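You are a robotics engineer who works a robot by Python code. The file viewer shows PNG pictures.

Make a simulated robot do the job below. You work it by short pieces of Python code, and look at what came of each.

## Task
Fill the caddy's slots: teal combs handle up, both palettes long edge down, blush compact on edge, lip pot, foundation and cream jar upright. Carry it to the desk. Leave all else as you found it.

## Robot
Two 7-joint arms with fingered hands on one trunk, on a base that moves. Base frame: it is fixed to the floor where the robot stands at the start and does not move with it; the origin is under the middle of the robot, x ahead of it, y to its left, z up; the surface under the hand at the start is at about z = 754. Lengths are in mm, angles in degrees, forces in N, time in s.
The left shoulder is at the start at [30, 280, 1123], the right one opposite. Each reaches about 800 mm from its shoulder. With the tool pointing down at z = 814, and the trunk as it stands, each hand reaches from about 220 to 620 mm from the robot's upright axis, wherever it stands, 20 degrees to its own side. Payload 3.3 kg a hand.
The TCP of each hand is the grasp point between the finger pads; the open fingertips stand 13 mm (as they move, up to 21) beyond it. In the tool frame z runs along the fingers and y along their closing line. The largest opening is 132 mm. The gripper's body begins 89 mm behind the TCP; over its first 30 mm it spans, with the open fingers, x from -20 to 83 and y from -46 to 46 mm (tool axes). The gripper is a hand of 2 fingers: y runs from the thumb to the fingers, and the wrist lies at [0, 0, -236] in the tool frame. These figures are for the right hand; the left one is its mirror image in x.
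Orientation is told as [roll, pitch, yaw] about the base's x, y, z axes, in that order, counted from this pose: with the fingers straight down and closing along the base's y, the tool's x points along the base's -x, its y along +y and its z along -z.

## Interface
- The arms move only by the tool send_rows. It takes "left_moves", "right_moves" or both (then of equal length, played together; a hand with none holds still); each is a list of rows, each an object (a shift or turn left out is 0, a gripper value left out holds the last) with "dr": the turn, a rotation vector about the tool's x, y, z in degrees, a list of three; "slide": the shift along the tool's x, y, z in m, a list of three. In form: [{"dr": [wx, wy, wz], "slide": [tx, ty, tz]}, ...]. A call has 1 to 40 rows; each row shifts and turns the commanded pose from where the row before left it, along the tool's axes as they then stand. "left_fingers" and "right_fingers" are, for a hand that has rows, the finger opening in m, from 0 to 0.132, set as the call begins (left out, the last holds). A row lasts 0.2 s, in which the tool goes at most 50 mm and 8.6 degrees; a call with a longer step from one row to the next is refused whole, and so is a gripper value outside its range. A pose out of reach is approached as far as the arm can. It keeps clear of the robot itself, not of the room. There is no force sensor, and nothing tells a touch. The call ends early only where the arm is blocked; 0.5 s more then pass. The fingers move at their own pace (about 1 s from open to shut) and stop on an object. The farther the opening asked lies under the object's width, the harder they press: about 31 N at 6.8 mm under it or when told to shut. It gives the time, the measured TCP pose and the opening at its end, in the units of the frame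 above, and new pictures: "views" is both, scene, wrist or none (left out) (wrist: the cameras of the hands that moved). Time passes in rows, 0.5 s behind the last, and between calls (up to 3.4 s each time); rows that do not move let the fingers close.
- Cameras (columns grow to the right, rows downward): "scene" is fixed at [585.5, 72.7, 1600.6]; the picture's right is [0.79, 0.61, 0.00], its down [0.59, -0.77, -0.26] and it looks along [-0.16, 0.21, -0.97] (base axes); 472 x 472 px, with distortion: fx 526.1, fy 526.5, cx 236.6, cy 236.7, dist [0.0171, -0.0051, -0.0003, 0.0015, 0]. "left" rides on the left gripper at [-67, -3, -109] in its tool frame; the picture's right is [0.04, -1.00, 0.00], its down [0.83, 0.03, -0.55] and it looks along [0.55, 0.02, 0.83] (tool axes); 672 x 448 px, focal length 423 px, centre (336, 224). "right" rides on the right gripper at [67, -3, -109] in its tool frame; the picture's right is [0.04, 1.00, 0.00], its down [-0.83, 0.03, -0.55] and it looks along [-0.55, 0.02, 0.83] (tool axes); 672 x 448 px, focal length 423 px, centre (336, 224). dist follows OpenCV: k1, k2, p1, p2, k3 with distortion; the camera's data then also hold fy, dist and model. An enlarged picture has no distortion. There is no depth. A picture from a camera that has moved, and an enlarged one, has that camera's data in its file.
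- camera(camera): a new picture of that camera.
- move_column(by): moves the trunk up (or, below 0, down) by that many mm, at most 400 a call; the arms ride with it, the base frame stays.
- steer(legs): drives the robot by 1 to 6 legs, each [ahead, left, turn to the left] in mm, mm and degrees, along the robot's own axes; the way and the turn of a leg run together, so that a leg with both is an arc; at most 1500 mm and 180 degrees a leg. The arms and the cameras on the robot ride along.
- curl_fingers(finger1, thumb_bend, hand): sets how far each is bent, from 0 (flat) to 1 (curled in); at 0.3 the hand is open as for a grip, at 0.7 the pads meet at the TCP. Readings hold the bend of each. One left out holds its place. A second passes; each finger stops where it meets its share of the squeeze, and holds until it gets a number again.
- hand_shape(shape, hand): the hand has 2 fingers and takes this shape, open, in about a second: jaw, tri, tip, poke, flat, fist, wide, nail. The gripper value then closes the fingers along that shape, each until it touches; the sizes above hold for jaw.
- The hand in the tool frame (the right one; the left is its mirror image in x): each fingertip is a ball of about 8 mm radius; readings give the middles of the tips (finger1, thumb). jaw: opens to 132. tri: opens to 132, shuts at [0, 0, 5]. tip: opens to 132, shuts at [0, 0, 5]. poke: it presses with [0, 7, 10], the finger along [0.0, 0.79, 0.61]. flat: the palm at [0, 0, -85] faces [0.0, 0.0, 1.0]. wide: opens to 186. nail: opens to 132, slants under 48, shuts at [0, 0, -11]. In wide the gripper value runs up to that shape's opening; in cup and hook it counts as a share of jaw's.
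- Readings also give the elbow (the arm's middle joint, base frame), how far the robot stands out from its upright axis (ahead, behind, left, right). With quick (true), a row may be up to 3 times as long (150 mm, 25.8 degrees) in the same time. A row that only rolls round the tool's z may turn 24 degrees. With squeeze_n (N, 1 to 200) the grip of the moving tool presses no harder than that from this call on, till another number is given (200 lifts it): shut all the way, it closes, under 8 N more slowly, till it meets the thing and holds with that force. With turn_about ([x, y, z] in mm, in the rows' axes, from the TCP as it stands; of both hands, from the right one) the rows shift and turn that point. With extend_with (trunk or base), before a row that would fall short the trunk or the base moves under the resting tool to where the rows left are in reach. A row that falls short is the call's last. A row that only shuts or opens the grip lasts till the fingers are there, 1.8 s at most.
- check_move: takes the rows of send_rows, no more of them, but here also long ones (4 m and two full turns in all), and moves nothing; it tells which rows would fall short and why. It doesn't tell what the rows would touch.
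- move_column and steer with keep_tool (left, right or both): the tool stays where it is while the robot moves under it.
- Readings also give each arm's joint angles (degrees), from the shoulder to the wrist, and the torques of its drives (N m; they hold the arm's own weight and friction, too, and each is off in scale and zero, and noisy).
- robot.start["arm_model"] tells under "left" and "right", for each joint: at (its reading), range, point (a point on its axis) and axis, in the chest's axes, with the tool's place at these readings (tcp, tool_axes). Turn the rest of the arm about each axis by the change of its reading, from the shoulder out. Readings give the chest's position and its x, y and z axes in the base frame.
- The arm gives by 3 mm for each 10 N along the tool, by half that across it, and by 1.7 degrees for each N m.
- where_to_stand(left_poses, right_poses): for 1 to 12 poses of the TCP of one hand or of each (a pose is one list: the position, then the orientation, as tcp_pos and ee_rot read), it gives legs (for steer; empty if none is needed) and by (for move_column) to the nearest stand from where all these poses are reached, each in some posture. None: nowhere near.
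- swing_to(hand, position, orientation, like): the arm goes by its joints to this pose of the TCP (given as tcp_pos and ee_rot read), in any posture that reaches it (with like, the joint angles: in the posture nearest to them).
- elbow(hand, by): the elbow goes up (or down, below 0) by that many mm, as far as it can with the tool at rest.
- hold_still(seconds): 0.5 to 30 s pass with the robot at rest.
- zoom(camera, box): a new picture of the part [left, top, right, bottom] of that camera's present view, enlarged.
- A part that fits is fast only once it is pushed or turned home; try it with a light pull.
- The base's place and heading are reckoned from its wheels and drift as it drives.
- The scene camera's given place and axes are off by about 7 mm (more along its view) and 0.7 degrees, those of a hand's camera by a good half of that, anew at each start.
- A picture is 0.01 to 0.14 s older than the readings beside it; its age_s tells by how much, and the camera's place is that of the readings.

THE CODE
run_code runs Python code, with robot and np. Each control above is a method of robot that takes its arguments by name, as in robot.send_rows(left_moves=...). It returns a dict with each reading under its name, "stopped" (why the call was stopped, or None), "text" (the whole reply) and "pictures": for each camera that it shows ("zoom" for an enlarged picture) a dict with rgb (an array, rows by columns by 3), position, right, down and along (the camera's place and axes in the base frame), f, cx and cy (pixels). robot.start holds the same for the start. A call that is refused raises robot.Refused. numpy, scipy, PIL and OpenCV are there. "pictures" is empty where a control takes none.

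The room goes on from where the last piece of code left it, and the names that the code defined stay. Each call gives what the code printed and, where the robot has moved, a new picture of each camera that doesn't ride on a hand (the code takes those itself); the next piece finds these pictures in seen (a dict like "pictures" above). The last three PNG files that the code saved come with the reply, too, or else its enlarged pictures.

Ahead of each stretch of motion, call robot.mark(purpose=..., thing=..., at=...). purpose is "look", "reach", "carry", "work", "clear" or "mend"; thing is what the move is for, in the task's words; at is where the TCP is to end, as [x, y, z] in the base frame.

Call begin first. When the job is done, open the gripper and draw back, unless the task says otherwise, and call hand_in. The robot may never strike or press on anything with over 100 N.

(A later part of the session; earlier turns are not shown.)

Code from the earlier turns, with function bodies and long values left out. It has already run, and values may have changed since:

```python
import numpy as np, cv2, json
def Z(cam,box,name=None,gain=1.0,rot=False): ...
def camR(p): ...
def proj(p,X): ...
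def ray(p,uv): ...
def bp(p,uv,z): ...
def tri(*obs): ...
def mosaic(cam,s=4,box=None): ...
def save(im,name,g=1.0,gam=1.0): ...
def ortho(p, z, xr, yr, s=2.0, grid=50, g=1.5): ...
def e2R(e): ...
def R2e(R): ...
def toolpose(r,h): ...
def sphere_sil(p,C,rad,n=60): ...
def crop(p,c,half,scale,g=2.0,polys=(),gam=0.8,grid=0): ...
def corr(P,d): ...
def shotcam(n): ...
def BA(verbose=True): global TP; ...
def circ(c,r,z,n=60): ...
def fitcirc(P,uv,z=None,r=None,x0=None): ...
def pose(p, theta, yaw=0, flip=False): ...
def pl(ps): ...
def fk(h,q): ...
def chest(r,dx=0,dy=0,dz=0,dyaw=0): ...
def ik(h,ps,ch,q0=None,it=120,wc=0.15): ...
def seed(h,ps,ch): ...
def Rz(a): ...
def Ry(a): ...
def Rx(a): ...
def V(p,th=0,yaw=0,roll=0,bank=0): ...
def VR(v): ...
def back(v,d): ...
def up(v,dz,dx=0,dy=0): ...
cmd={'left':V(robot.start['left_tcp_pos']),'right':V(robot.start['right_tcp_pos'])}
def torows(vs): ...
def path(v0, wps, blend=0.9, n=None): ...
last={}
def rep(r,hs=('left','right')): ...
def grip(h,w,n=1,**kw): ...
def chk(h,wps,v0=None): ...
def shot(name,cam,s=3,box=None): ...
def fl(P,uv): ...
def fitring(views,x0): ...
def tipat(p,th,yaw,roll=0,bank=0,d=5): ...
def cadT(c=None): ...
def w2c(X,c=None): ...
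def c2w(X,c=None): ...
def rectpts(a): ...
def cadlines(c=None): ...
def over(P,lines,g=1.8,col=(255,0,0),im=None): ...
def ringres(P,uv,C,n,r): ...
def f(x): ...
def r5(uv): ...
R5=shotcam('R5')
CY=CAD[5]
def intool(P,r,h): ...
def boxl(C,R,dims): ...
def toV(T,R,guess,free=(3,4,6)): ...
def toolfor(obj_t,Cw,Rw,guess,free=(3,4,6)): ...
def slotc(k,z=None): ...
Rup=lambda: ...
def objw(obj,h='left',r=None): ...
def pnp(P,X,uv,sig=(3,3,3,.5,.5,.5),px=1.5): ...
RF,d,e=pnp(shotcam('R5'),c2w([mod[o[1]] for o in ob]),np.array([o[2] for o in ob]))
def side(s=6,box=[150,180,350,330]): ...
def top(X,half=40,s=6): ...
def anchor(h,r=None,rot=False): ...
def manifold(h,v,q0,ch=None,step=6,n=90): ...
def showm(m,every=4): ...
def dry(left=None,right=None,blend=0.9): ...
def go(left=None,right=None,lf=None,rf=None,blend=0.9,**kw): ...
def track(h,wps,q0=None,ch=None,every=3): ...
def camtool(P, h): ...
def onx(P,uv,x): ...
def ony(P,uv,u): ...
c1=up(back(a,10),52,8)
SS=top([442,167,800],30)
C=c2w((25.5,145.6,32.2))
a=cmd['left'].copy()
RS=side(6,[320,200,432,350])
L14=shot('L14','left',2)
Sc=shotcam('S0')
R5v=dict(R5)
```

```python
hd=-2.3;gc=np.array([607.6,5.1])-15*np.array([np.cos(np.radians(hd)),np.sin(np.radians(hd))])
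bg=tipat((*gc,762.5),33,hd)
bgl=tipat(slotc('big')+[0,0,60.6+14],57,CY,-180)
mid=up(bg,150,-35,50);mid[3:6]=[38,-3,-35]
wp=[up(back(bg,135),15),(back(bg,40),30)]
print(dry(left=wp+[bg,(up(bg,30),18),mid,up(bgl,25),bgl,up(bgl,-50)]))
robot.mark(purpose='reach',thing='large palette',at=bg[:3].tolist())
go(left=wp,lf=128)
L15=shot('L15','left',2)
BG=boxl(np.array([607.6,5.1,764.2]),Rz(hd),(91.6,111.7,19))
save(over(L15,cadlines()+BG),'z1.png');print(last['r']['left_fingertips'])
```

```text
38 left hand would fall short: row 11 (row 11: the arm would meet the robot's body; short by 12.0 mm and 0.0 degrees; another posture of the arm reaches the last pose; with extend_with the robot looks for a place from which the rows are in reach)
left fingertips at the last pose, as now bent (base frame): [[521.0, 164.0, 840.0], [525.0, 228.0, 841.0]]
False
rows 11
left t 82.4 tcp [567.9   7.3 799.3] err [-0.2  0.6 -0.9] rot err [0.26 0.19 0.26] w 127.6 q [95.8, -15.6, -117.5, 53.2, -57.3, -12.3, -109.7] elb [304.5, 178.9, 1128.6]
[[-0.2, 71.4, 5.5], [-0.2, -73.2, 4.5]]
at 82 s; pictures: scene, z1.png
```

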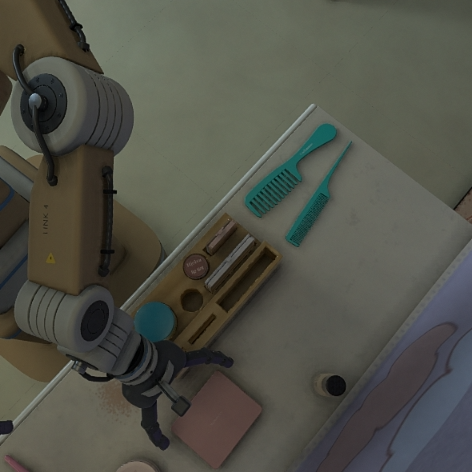

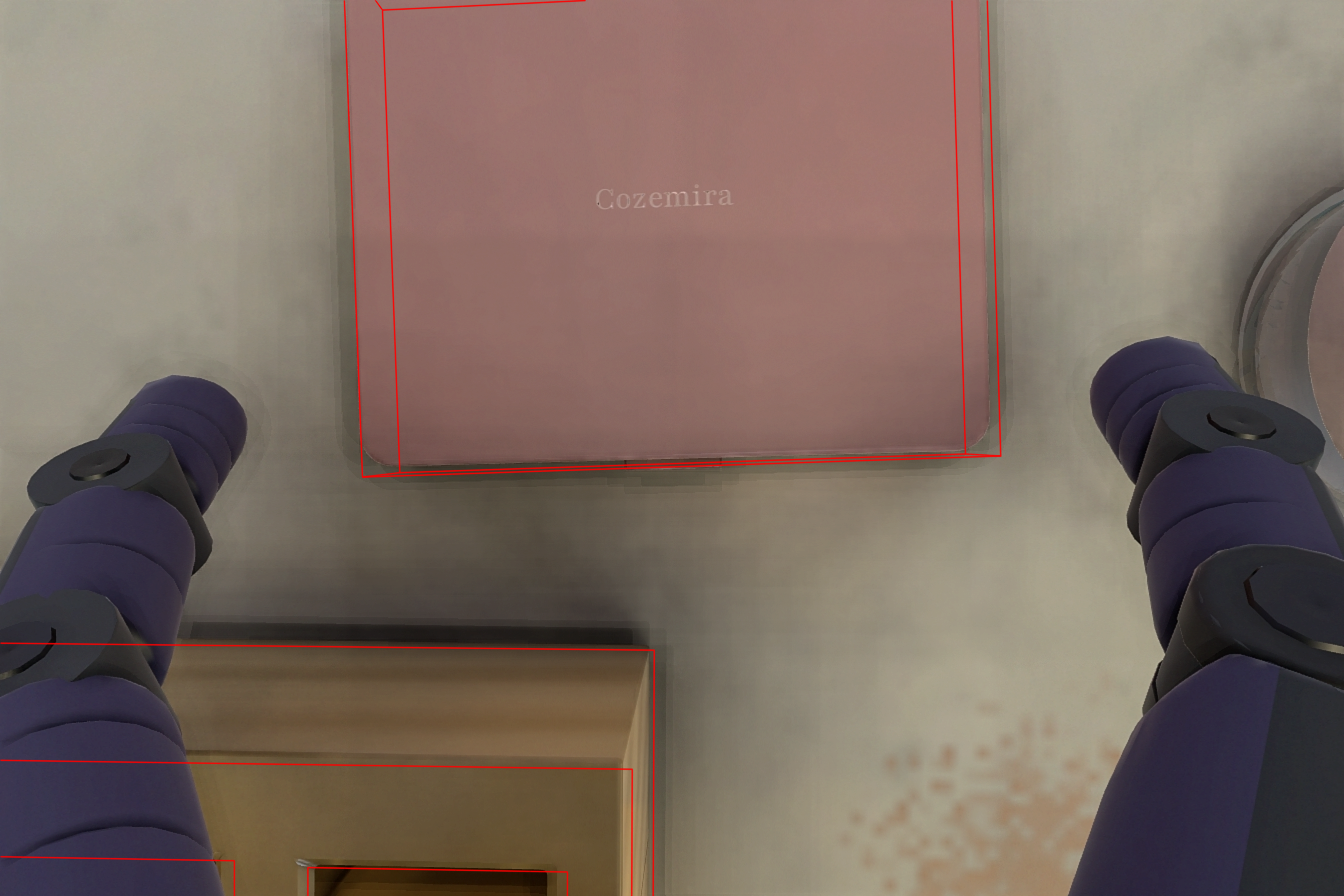

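```python
for th in(33,35,37,39):
    b2=tipat((gc[0]+0.5,gc[1]+0.5,762),th,hd)
    print(th,dry(left=[(b2,13)],blend=0.6))
showm(manifold('left',bg,last['r']['left_joint angles']),3)
```

```text
33 True
35 True
37 True
39 True
   [  59.  -12.  -48.   46.  -28.  -67. -198.] [274. 196. 985.] margin -26 j7 
   [  63.  -11.  -54.   43.  -37.  -62. -185.] [ 283.  196. 1002.] margin -13 j7 
   [  68.  -12.  -61.   39.  -44.  -55. -174.] [ 290.  192. 1021.] margin -2 j7 
   [  73.  -13.  -70.   35.  -49.  -47. -163.] [ 294.  184. 1039.] margin 9 j7 
   [  77.  -15.  -81.   32.  -52.  -38. -154.] [ 295.  174. 1054.] margin 8 j2 
   [  80.  -17.  -92.   30.  -54.  -29. -144.] [ 294.  164. 1065.] margin 6 j2 
   [  83.  -19. -104.   30.  -54.  -20. -135.] [ 292.  156. 1074.] margin 4 j2 
   [  86.  -20. -116.   31.  -52.  -11. -125.] [ 291.  151. 1082.] margin 3 j2 
   [  89.  -22. -127.   34.  -49.   -3. -115.] [ 290.  146. 1090.] margin 1 j2 
   [  92.  -24. -138.   38.  -45.    3. -105.] [ 289.  142. 1100.] margin -1 j2 
   [  95.  -26. -149.   42.  -38.    9.  -95.] [ 286.  136. 1110.] margin -3 j2 
   [  97.  -29. -160.   45.  -31.   13.  -84.] [ 282.  127. 1118.] margin -13 j3 
   [  99.  -32. -170.   48.  -22.   16.  -73.] [ 277.  118. 1124.] margin -23 j3
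at 82 s; pictures: scene
```

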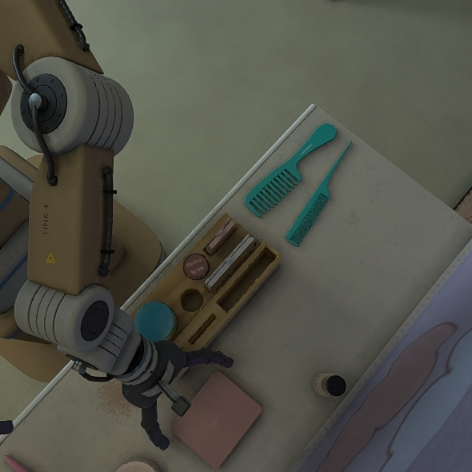

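```python
bg=tipat((gc[0]+0.5,gc[1]+0.7,761.5),35,hd)
go(left=[(bg,13)],blend=0.6)
RS=side(4,[130,110,380,300])
r=grip('left',0,n=1,squeeze_n=28)
L16=shot('L16','left',2);RS2=side(4,[130,110,380,300])
save(over(L16,cadlines()+BG),'z1.png');save(np.vstack([over(RS,[])[::-1,::-1][300:],over(RS2,[])[::-1,::-1][300:]]),'z2.png')
```

```text
rows 5
left t 84.4 tcp [591.9   5.9 765.7] err [ 1.7 -0.6  0.1] rot err [ 0.08 -0.1   0.46] w 127.7 q [81.9, -15.3, -97.4, 37.0, -54.2, -29.1, -136.3] elb [296.4, 177.0, 1067.5]
left t 85.1 tcp [592.1   6.2 766.2] err [ 1.9 -0.3  0.6] rot err [-0.  -0.1  0.3] w 116.3 q [82.0, -15.0, -97.4, 37.6, -54.2, -29.2, -136.1] elb [298.3, 178.5, 1066.8]
[[0.2, 66.2, 4.6], [0.0, -68.4, 4.2]] [0.35, 0.34]
at 85 s; pictures: scene, z1.png, z2.png
```

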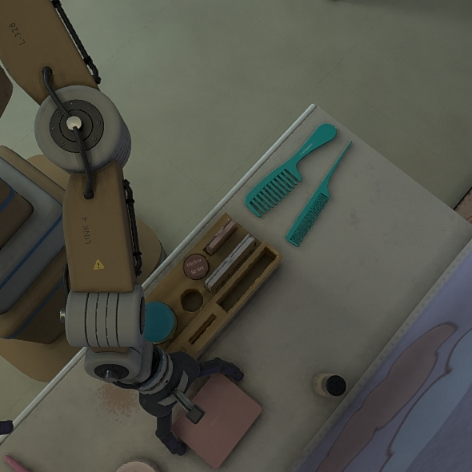

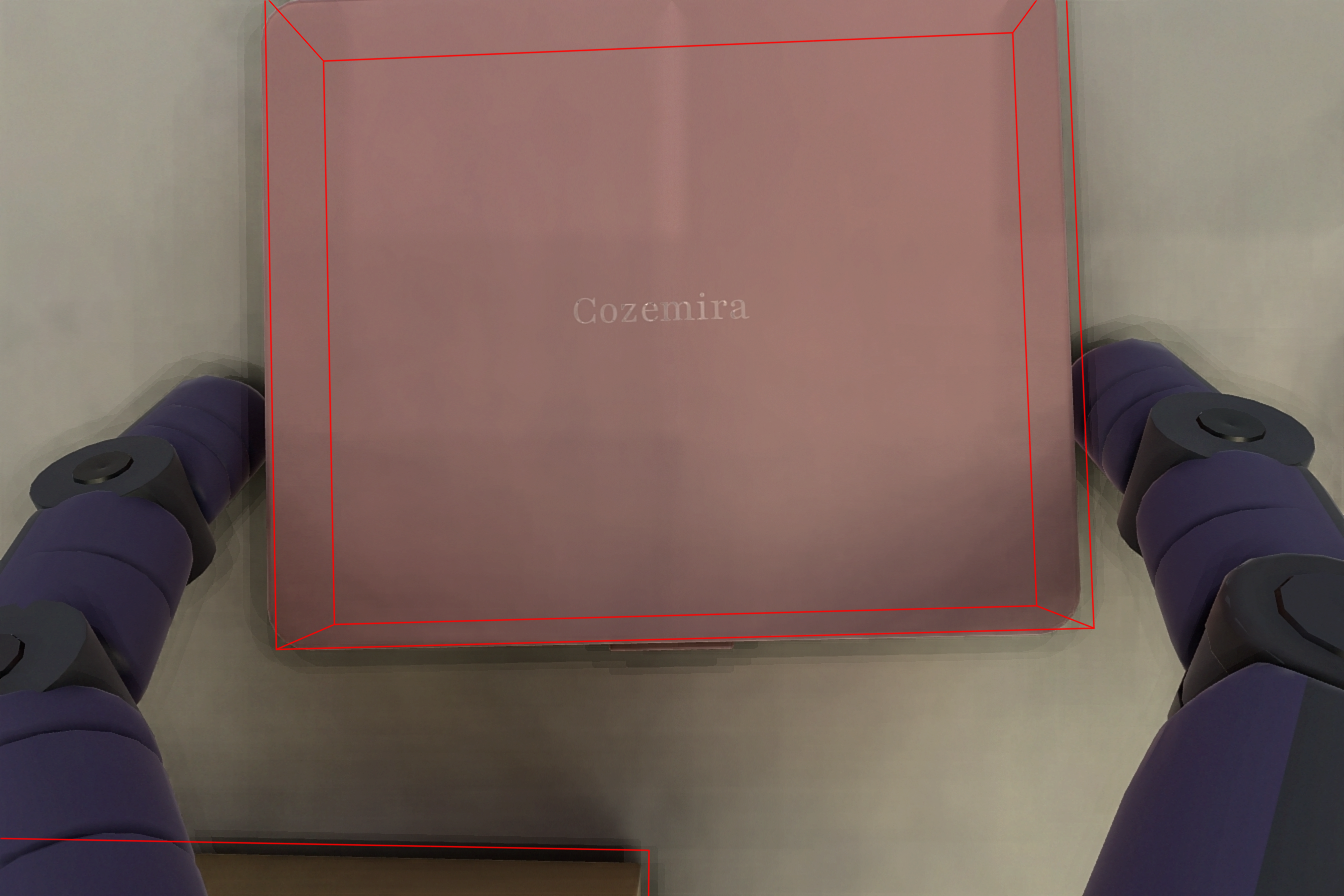

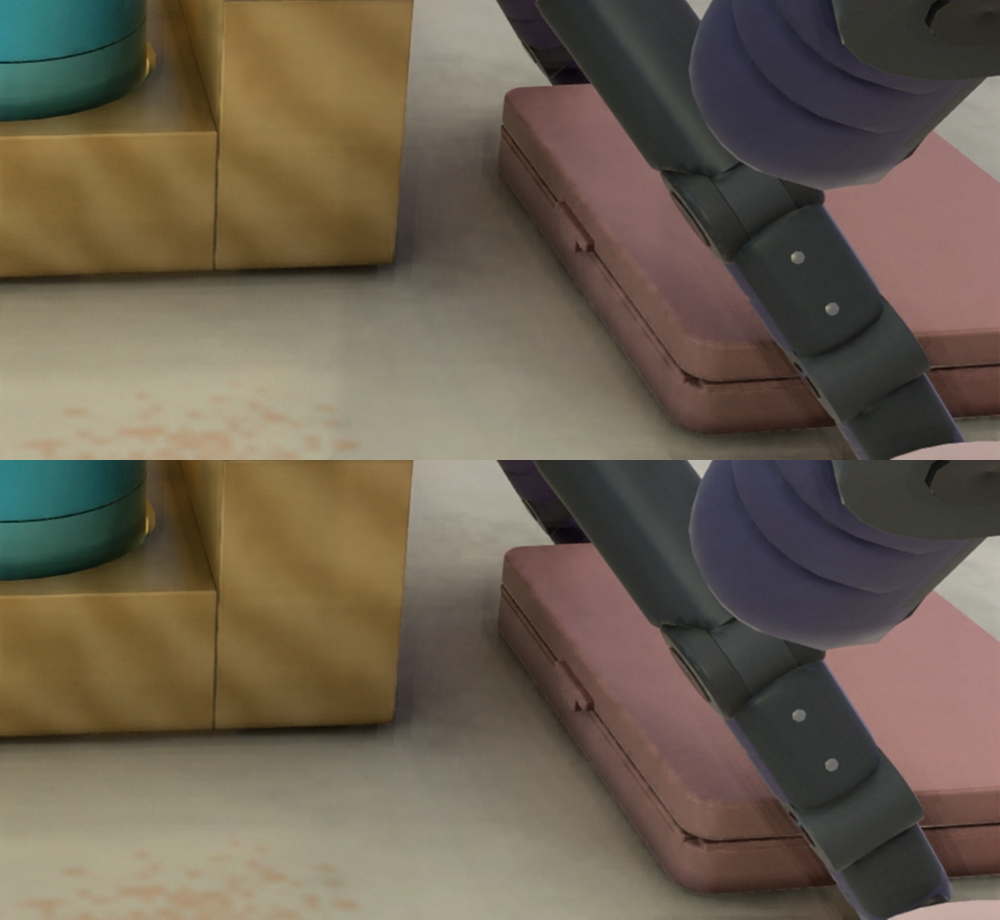

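```python
r=grip('left',0,n=3)
L16=shot('L16','left',2);RS2=side(4,[130,110,380,300])
save(over(L16,cadlines()+BG),'z1.png');save(over(RS2,[])[::-1,::-1][300:],'z2.png')
```

```text
left t 86.2 tcp [591.8   6.2 767.7] err [ 1.6 -0.3  2.1] rot err [ 0.16 -0.11  0.31] w 107.0 q [82.0, -15.2, -97.5, 37.2, -54.2, -29.2, -136.2] elb [299.9, 178.5, 1068.1]
[[0.7, 57.4, 5.3], [-0.3, -63.9, 5.2]] [0.4, 0.36]
at 86 s; pictures: scene, z1.png, z2.png
```

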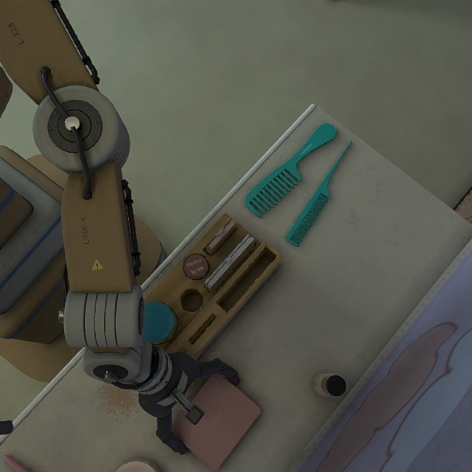

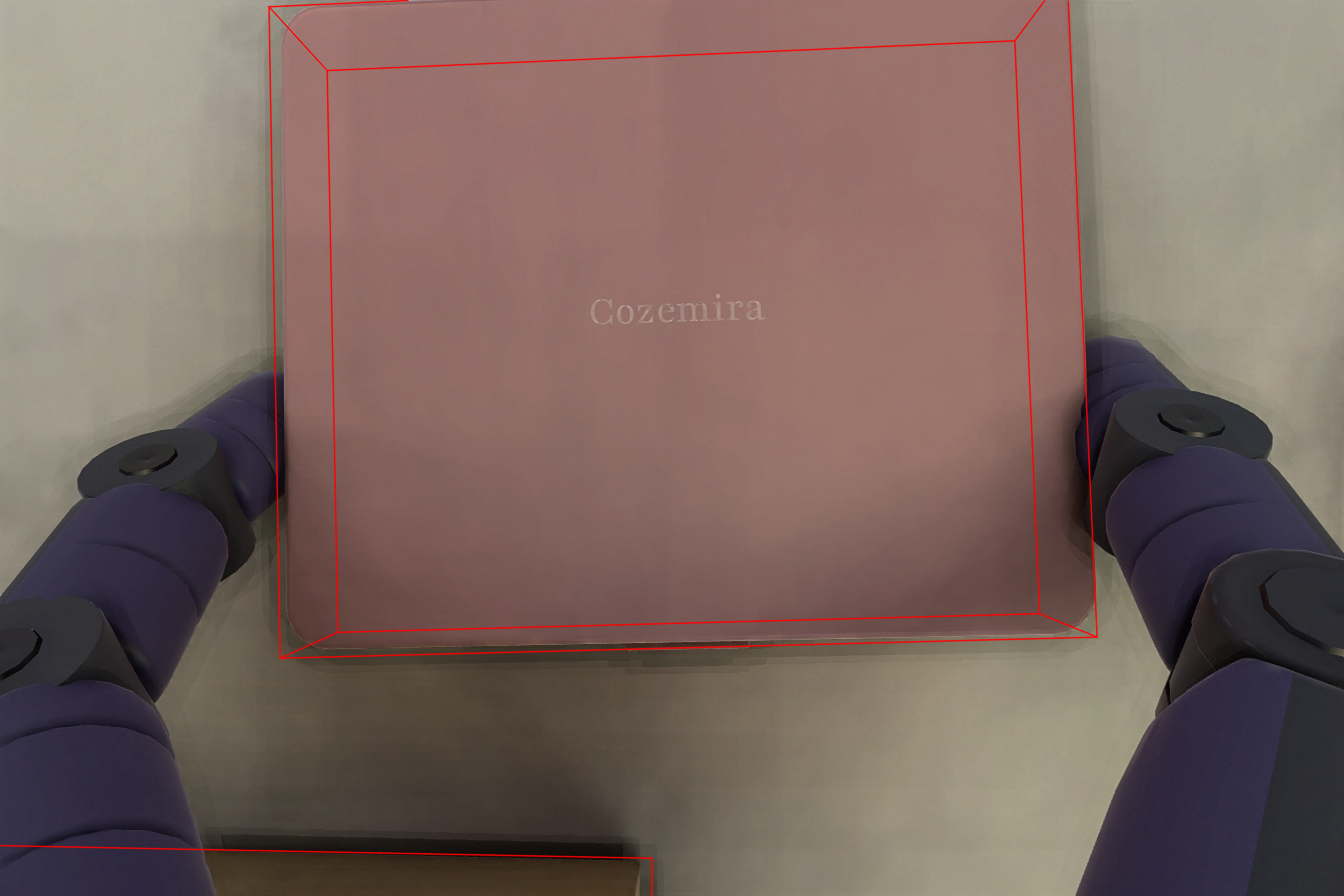

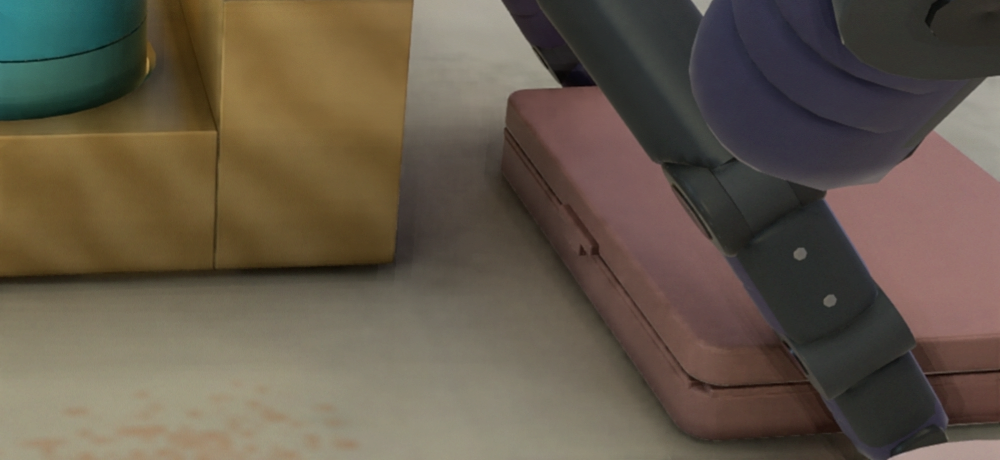

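```python
e=bp(L16,[(283,60),(287,600),(1069,30),(1096,590),(330,648),(1050,634),(322,7)],773.2);print(e.round(1))
d=e[0]-e[1]+e[2]-e[3];yaw=np.degrees(np.arctan2(d[1],d[0]));Rm=Rz(yaw);ee=e@Rm
C=Rm@np.array([(ee[4:6,0].mean()+ee[6,0])/2,ee[:4,1].mean(),764.2]);print(C,yaw,ee[6,0]-ee[4:6,0].mean(),ee[:2,1].mean()-ee[2:4,1].mean())
T,R=toolpose(last['r'],'left');obj=(R.T@(C-T),R.T@Rm);print(obj[0])
bgl=toolfor(obj,slotc('big')+[0,0,46+16],Rup(),V((0,0,0),55,CY,-180));print(bgl.round(1))
a=cmd['left'].copy()
mid=up(a,165,-30,60);mid[3:6]=[39,-3,-35]
wp=[(up(a,30),16),mid,up(bgl,28,6),(bgl,18)]
print(dry(left=wp+[up(bgl,-55)]))
# lowest point of the palette along the way
for v in path(a,wp)[::2]:
    P=np.vstack(boxl(v[:3]+VR(v)@obj[0],VR(v)@obj[1],(92,112,19)));i=P[:,2].argmin();print(v.round(0),P[i].round(0))
```

```text
[[648.   57.7 773.2]
 [571.9  61.5 773.2]
 [643.  -52.4 773.2]
 [565.8 -49.6 773.2]
 [564.9  55.9 773.2]
 [560.3 -42.9 773.2]
 [655.1  51.6 773.2]]
[607.76314535   4.2706066  764.2       ] -2.512410233820334 90.51969079153025 110.72140447519746
[-11.09679642  -1.38529684  12.07214273]
[ 5.182e+02  1.944e+02  8.930e+02  5.490e+01 -4.700e+00 -1.800e+02
 -5.000e-01]
True
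[590.   7. 766.  35.  -2.   0.   0.] [655.  58. 752.]
[590.   7. 782.  35.  -2.  -0.   0.] [655.  58. 769.]
[583.  22. 830.  36.  -2.  -9.   0.] [549.  73. 812.]
[569.  48. 889.  38.  -3. -24.   0.] [527.  87. 863.]
[559.  70. 929.  40.  -3. -40.  -0.] [592. 138. 893.]
[555.  84. 929.  41.  -3. -55.  -0.] [575. 150. 881.]
[552.  97. 928.  43.  -3. -70.  -0.] [560. 156. 869.]
[548. 111. 927.  45.  -4. -85.  -0.] [548. 159. 858.]
[ 544.  124.  926.   46.   -4. -100.   -0.] [537. 157. 850.]
[ 540.  138.  925.   48.   -4. -116.   -0.] [530. 154. 844.]
[ 536.  151.  924.   50.   -4. -131.   -0.] [527. 149. 841.]
[ 533.  165.  923.   51.   -4. -146.   -0.] [526. 144. 842.]
[ 529.  178.  922.   53.   -4. -161.   -0.] [528. 140. 848.]
[ 525.  191.  920.   54.   -5. -176.   -1.] [531. 139. 855.]
[ 519.  194.  898.   55.   -5. -180.   -1.] [509. 140. 836.]
at 86 s; pictures: scene
```

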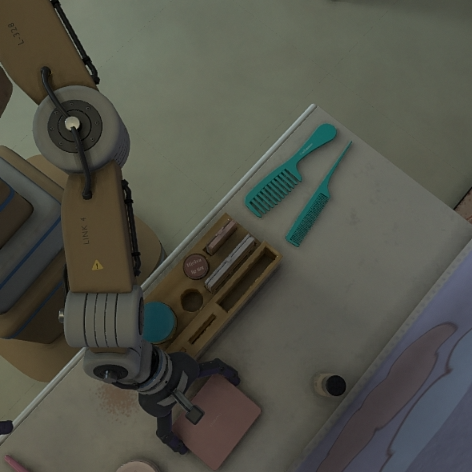

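```python
robot.mark(purpose='carry',thing='large palette',at=up(bgl,-55)[:3].tolist())
go(left=wp)
L17=shot('L17','left',1)
B=boxl(*objw(obj),(91.3,111.3,18.5))
RS=side(6,[280,205,392,375]);SS=top([521,195,870],52)
save(np.hstack([over(RS,cadlines()+B)[::-1,::-1],cv2.resize(over(SS,cadlines()+B),(1020,1020),interpolation=cv2.INTER_CUBIC)]),'z2.png')
save(over(L17,cadlines()+B)[::-1,::-1],'z1.png')
print(w2c(objw(obj)[0])-w2c(slotc('big')))
```

```text
rows 29
left t 93.0 tcp [520.  193.4 893.3] err [ 1.8 -1.   0.3] rot err [ 0.01 -0.   -0.37] w 103.5 q [99.9, 33.3, -104.6, 122.0, -67.3, -55.2, 77.7] elb [286.7, 417.5, 1141.8]
[ 1.86334314 -0.90057659 62.27993325]
at 93 s; pictures: scene, z2.png, z1.png
```

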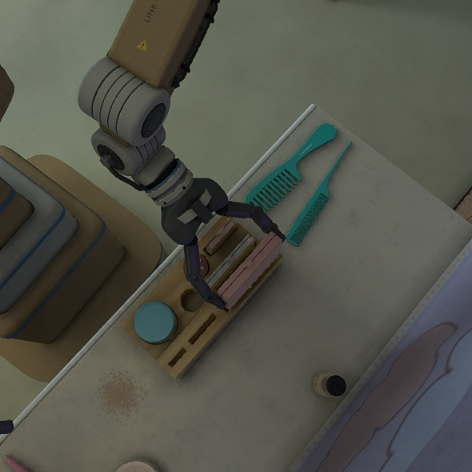

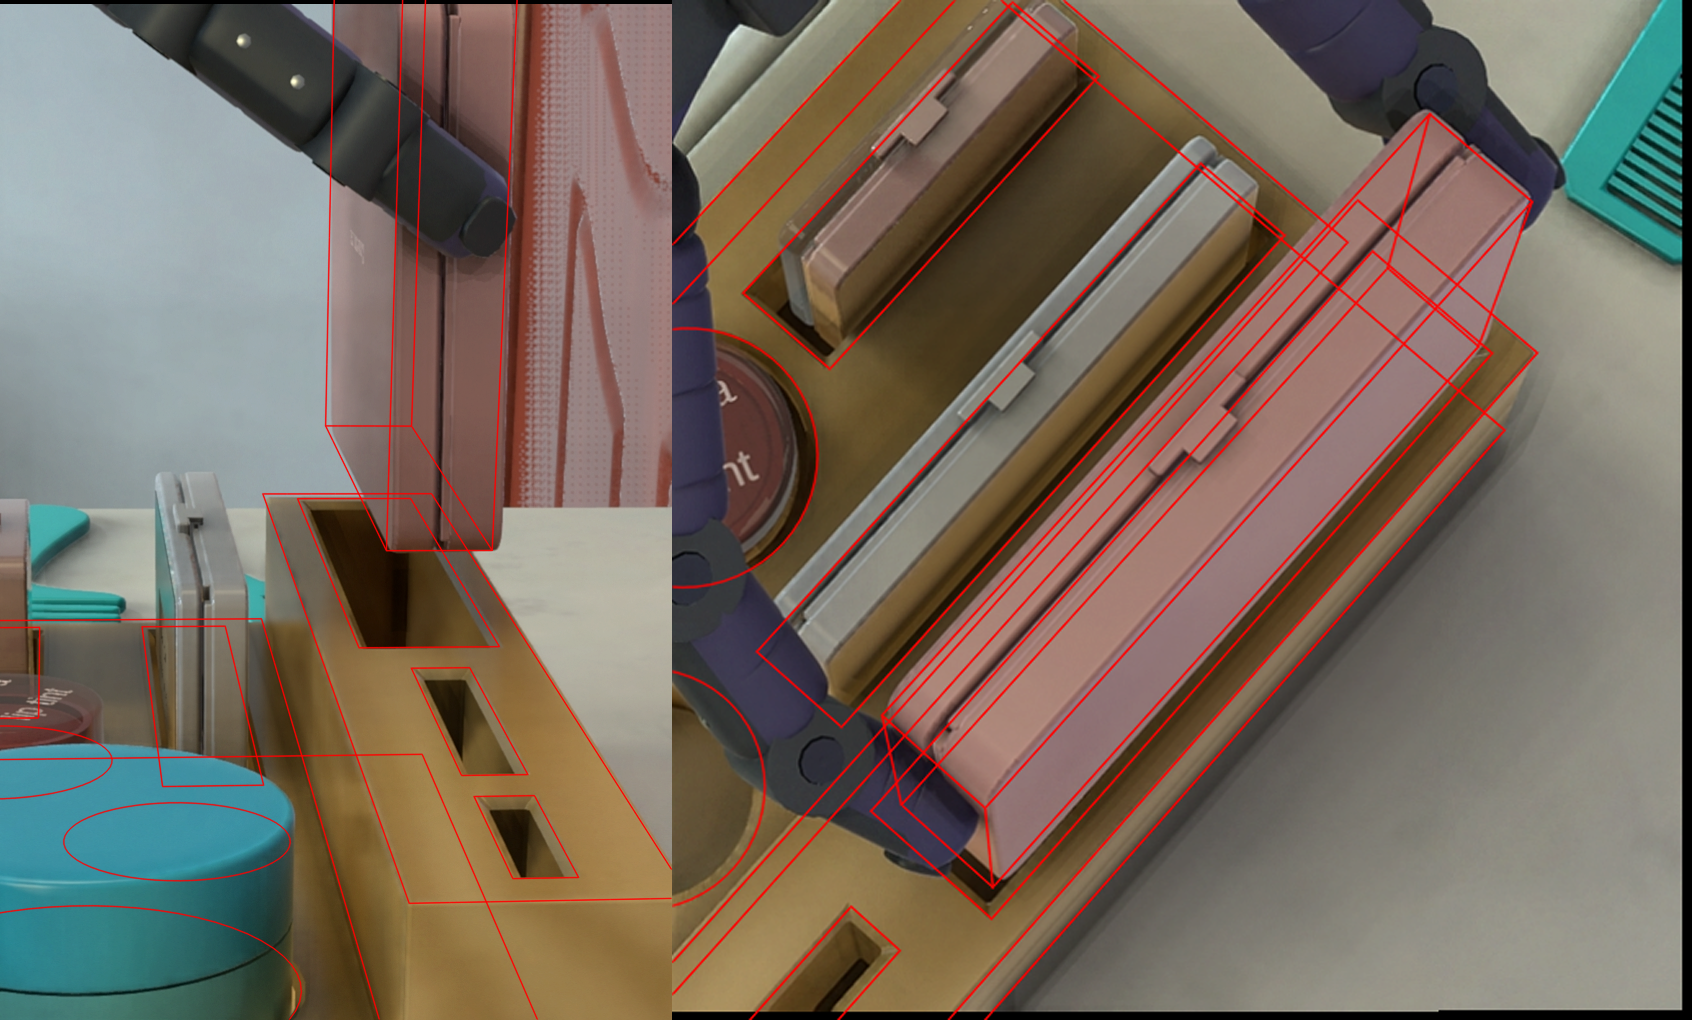

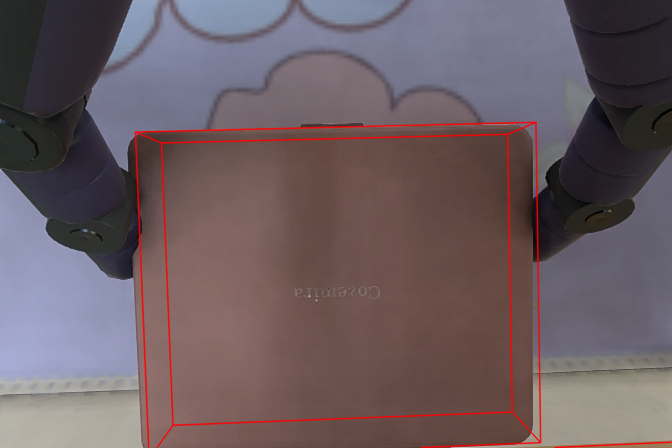

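```python
a=cmd['left'].copy()
go(left=[(up(a,-9,-2.2,0.4),8),(up(a,-26,-2.2,0.4),7),(up(a,-54,-2.2,0.4),10)],blend=0.6)
RS=side(6,[280,205,392,375]);SS=top([521,195,840],52)
save(np.hstack([over(RS,[])[::-1,::-1],cv2.resize(over(SS,cadlines()),(1020,1020),interpolation=cv2.INTER_CUBIC)]),'z2.png')
```

```text
rows 8
left t 94.9 tcp [517.2 194.8 839.3] err [ 1.2 -0.   0.3] rot err [ 0.01 -0.   -0.27] w 103.4 q [92.4, 35.0, -111.7, 118.1, -45.6, -62.6, 60.1] elb [285.5, 425.7, 1111.7]
at 95 s; pictures: scene, z2.png
```

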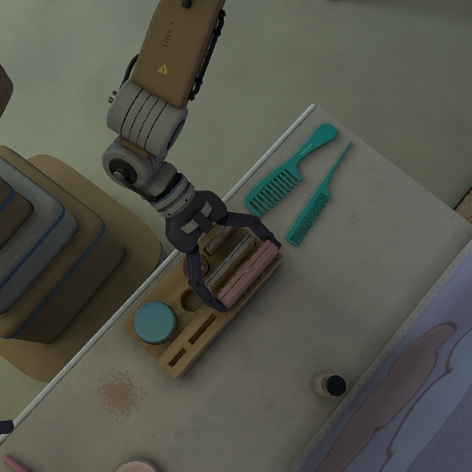

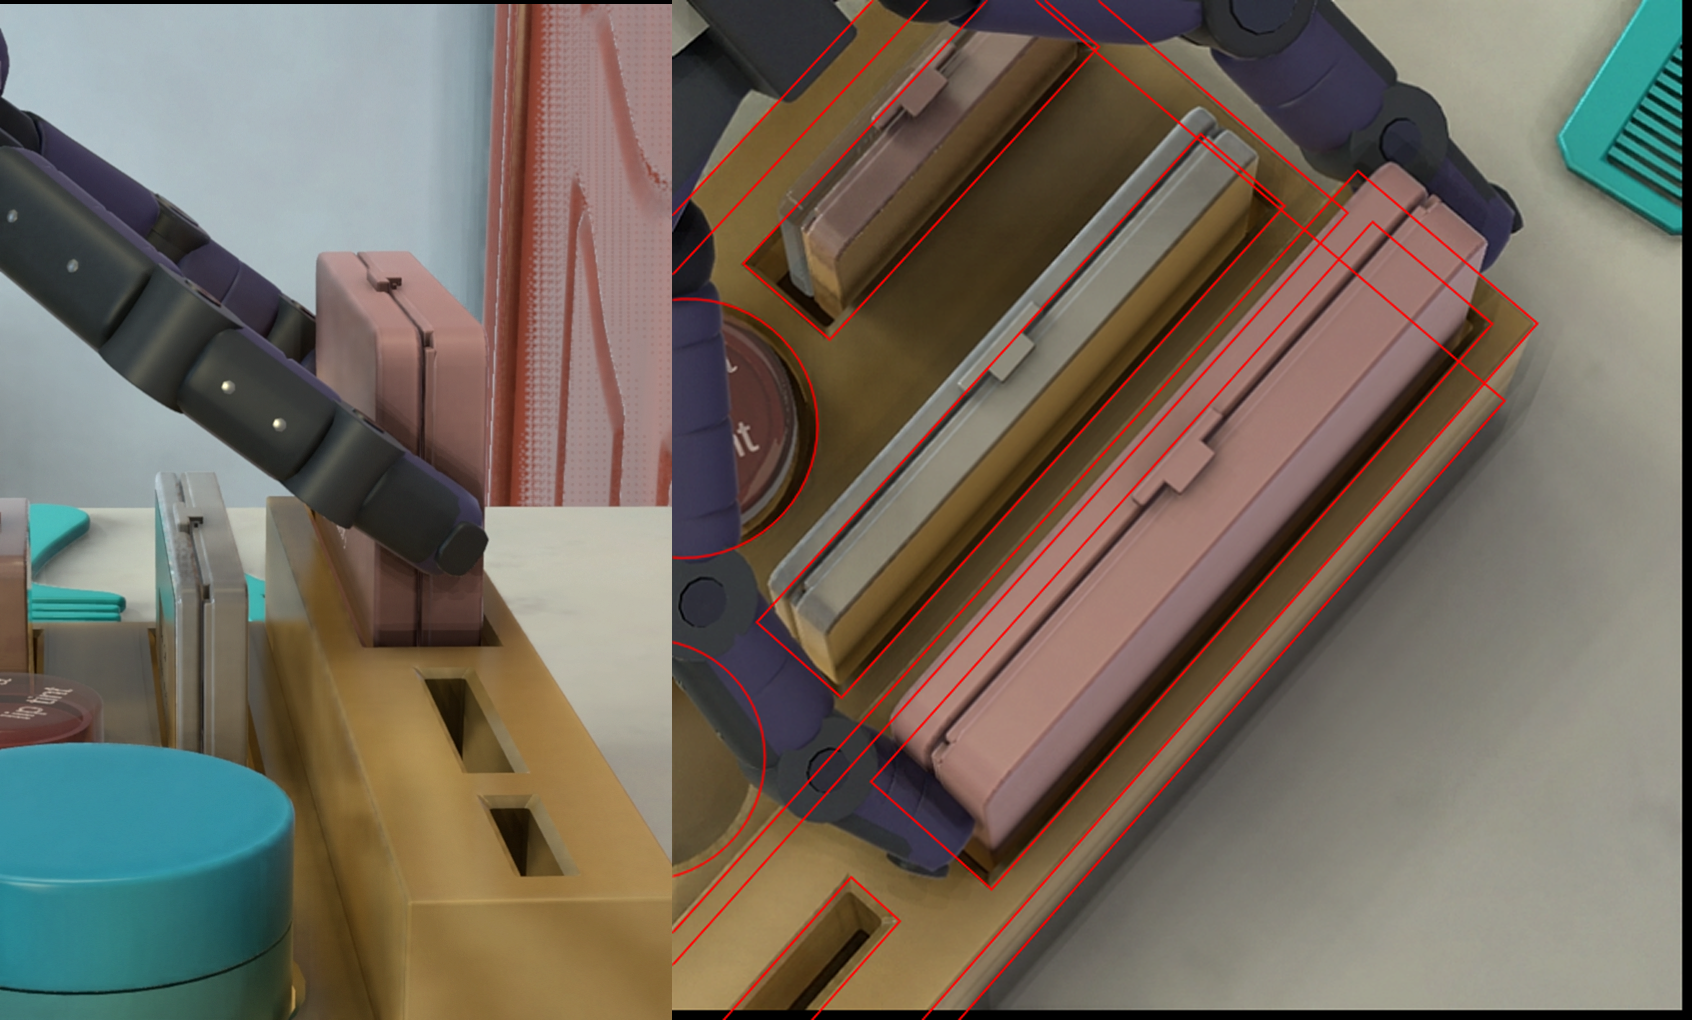

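```python
a=cmd['left'].copy();c1=up(a,55,3)
fp=tipat((709.5,143.3,842),44,-8)
fpl=tipat(c2w((56.8,101.8,32.2+87+14)),44,-8)
mid=V((565,180,965),49,-6,-90)
wp=[mid,up(back(fp,110),15),(back(fp,45),28)]
print(dry(left=[(c1,22)]+wp+[fp]))
robot.mark(purpose='clear',thing='large palette',at=c1[:3].tolist())
grip('left',126,n=2)
go(left=[(c1,22)],blend=0.5)
robot.mark(purpose='reach',thing='foundation',at=fp[:3].tolist())
go(left=wp,lf=52)
L18=shot('L18','left',2);RS=side(6,[280,205,392,375])
FB=[circ((709.5,143.3),16.3,755),circ((709.5,143.3),16.3,822),circ((709.5,143.3),13.7,861)]
save(over(L18,FB),'z1.png');save(over(RS,[])[::-1,::-1],'z2.png')
```

```text
True
left t 96.1 tcp [516.9 194.7 839.7] err [ 0.9 -0.1  0.7] rot err [ 0.01 -0.   -0.37] w 126.8 q [92.5, 35.1, -111.7, 118.2, -45.6, -62.6, 60.1] elb [285.5, 425.7, 1111.7]
[[0.3, 71.4, 5.8], [0.9, -71.6, 5.1]] [0.32, 0.32]
rows 4
left t 97.4 tcp [518.5 195.1 894.2] err [-0.5  0.3  0.2] rot err [0.19 0.09 0.27] w 126.9 q [98.3, 33.6, -103.4, 121.7, -67.9, -55.9, 77.2] elb [286.4, 417.1, 1140.6]
rows 28
left t 104.0 tcp [676.1 147.7 877.8] err [ 1.  -0.4 -0.2] rot err [0.17 0.18 0.44] w 51.6 q [105.1, 8.8, -123.8, 63.5, -38.2, -10.0, -127.6] elb [317.4, 300.9, 1169.3]
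at 104 s; pictures: scene, z1.png, z2.png
```

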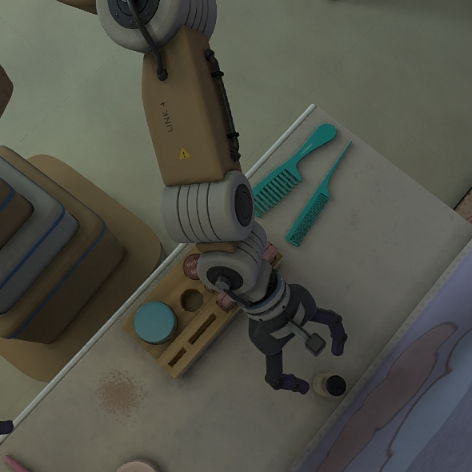

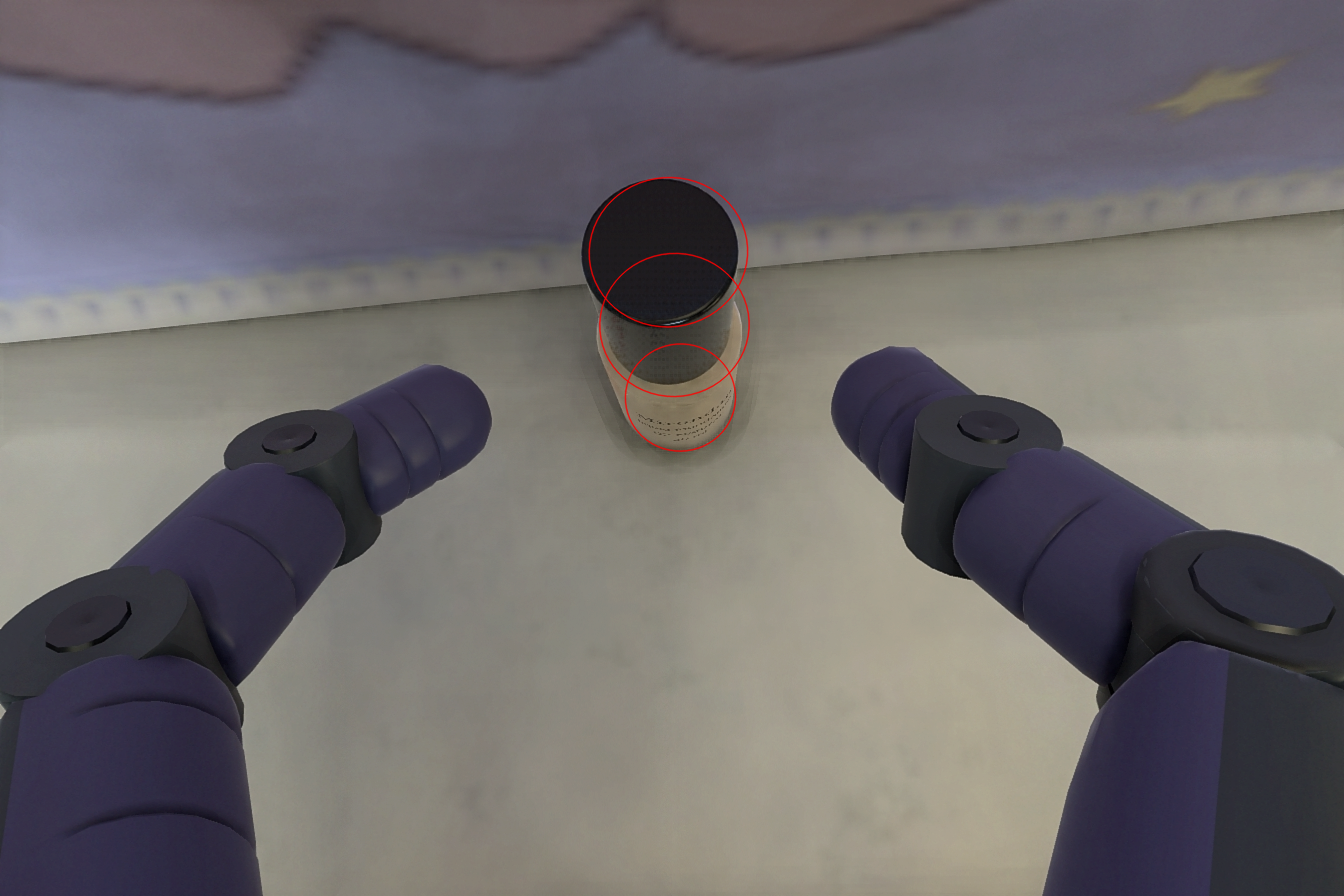

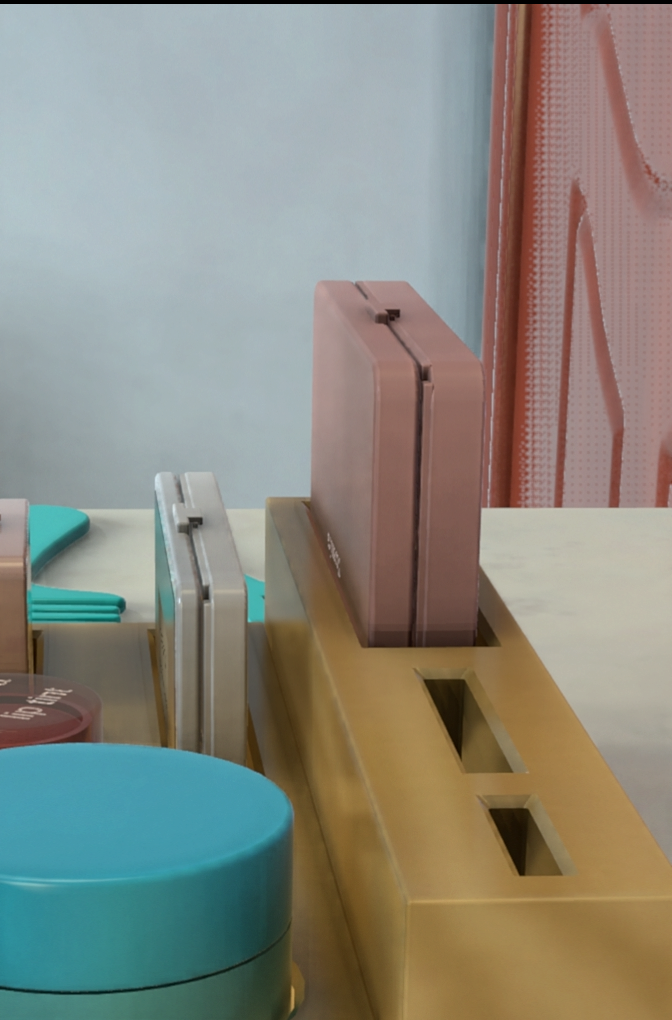

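```python
anchor('left')
fp=tipat((709.5,144.3,842),44,-8)
go(left=[(fp,15)],blend=0.6)
r=grip('left',0,n=4,squeeze_n=20)
L19=shot('L19','left',2);RS=side(4,[110,130,280,350])
save(over(L19,FB),'z1.png');save(over(RS,FB)[::-1,::-1],'z2.png')
```

```text
rows 5
left t 105.9 tcp [706.4 145.4 846.1] err [0.3 0.6 0.5] rot err [0.17 0.18 0.44] w 51.6 q [97.2, 1.6, -126.6, 43.7, -33.5, -2.2, -132.9] elb [318.4, 264.9, 1127.8]
left t 108.1 tcp [706.2 145.3 845.9] err [0.1 0.5 0.3] rot err [0.18 0.28 0.44] w 25.4 q [97.2, 1.6, -126.6, 43.6, -33.6, -2.2, -132.9] elb [322.9, 264.9, 1131.8]
[[-0.1, 18.4, 4.4], [0.0, -19.9, 3.8]] [0.64, 0.62]
at 108 s; pictures: scene, z1.png, z2.png
```

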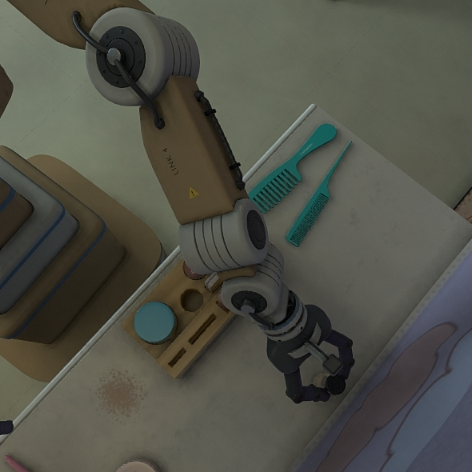

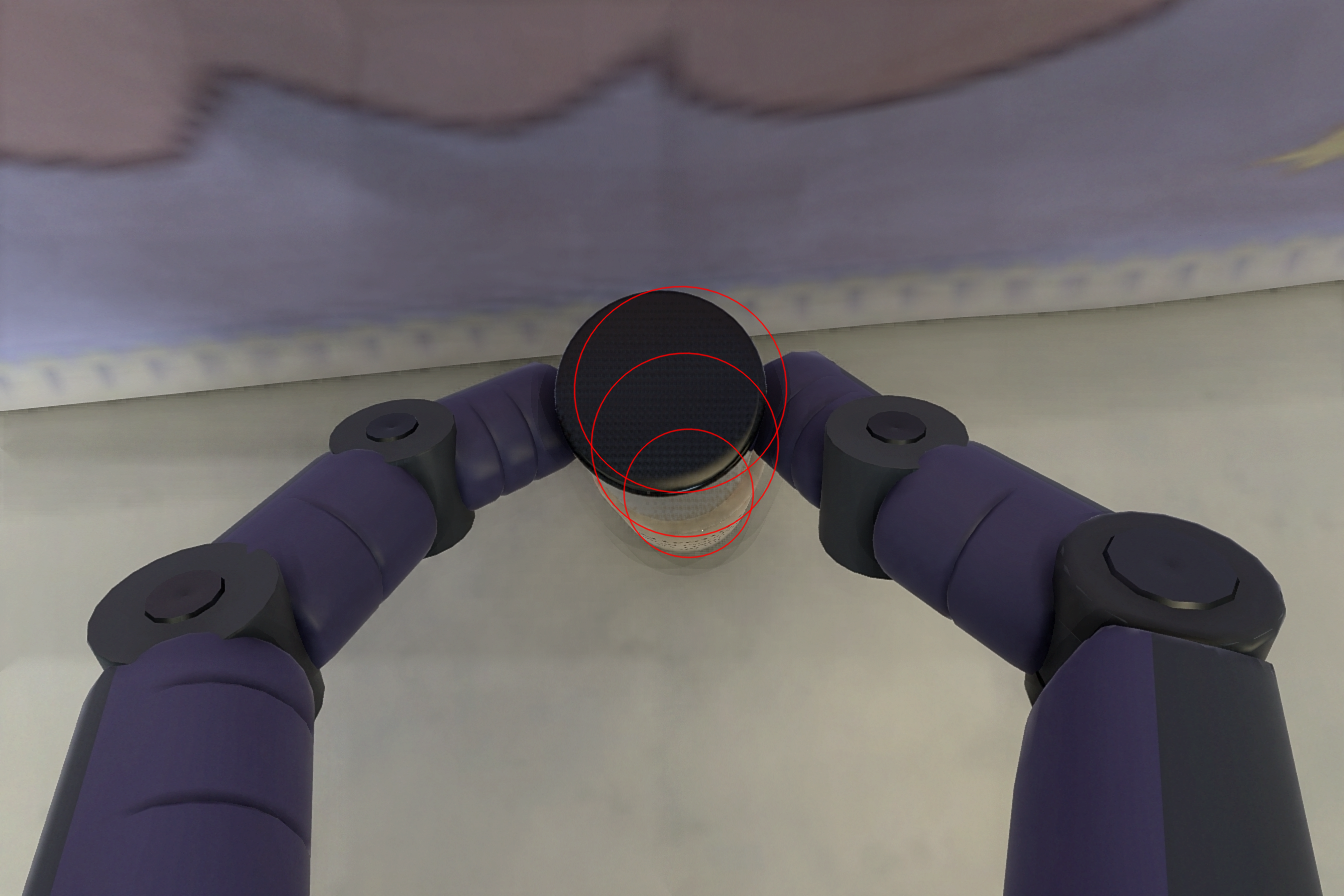

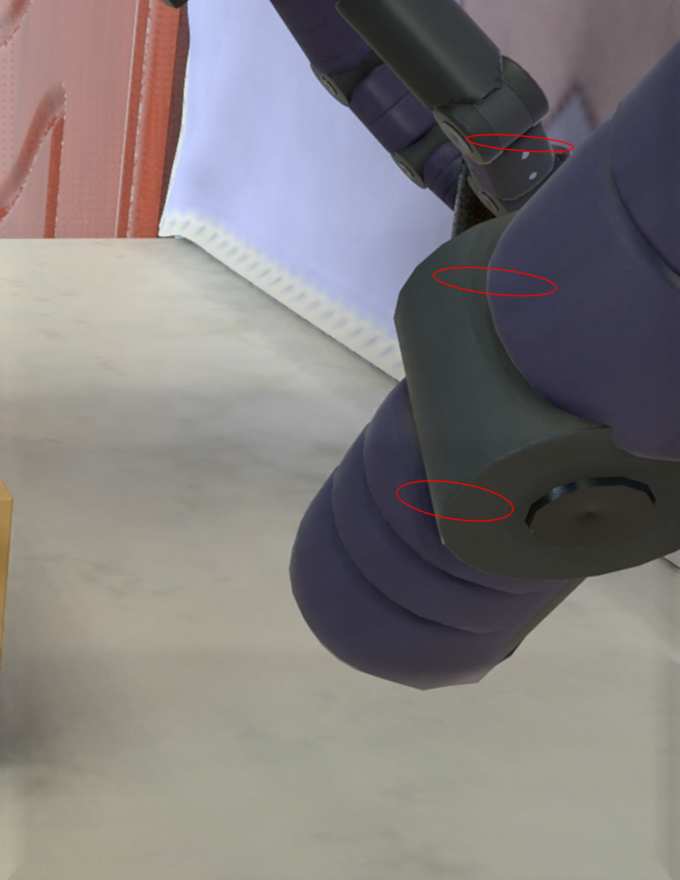

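```python
Ct=bp(L19,[(661,393)],861)[0];T,R=toolpose(last['r'],'left');Cb=np.array([Ct[0],Ct[1]-1,754.7]);fb=R.T@(Cb-T);ftp=R.T@(Ct-T);print(Ct,fb)
fpl=V((0,0,0),44,-8);fpl[:3]=c2w((56.8,101.8,32.2+13))-VR(fpl)@fb;print(fpl)
a=cmd['left'].copy()
wp=[(up(a,25,-10),18),up(a,90,-80,-35),up(fpl,48,45,-22),up(fpl,45,0,-8),(fpl,16)]
for v in path(a,wp): print(w2c(v[:3]+VR(v)@fb).round(0),end=' ')
print(dry(left=wp+[up(fpl,-42)]))
```

```text
[709.09251297 145.80794317 861.        ] [60.88847554 -0.33728915 67.95975673]
[467.54019189 121.80963266 891.0708721   44.          -8.
   0.           0.        ]
[293. 143.  -0.] [291. 143.   4.] [285. 142.  17.] [269. 134.  38.] [243. 119.  63.] [214. 105.  83.] [178.  96.  91.] [139.  89.  92.] [99. 87. 92.] [68. 92. 88.] [57. 96. 76.] [57. 99. 61.] [ 57. 101.  49.] [ 57. 102.  45.] True
at 108 s; pictures: scene
```

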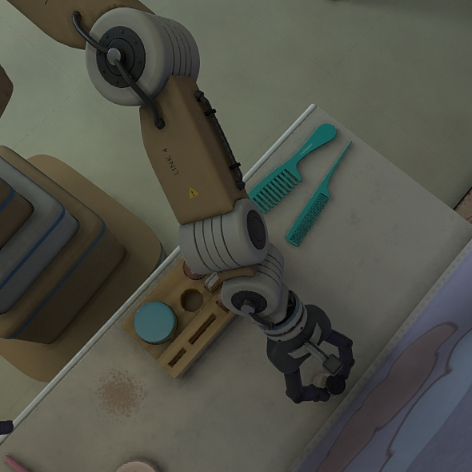

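```python
robot.mark(purpose='carry',thing='foundation',at=up(fpl,-42)[:3].tolist())
go(left=wp)
T,R=toolpose(last['r'],'left');Cb=T+R@fb;Ct=T+R@ftp;print(w2c(Cb),w2c(Ct))
FB=[circ(Cb,16.3,Cb[2]),circ(Cb,16.3,Cb[2]+67),circ(Ct,13.7,Ct[2])]
RS=side(6,[290,205,402,390]);SS=top([470,121,850],36);L20=shot('L20','left',2)
save(np.hstack([over(RS,cadlines()+FB)[::-1,::-1],cv2.resize(over(SS,cadlines()+FB),(1110,1110),interpolation=cv2.INTER_CUBIC)]),'z2.png')
save(over(L20,cadlines()+FB)[200:800,300:1100],'z1.png')
```

```text
rows 13
left t 111.7 tcp [467.8 122.8 892.8] err [0.3 1.  1.7] rot err [0.17 0.18 0.44] w 25.4 q [116.0, 12.0, -115.8, 123.2, -69.7, -35.0, -77.4] elb [303.1, 315.4, 1227.2]
[ 56.68010005 103.08001401  46.91723177] [ 56.41642736 104.08729444 153.21683602]
at 112 s; pictures: scene, z2.png, z1.png
```

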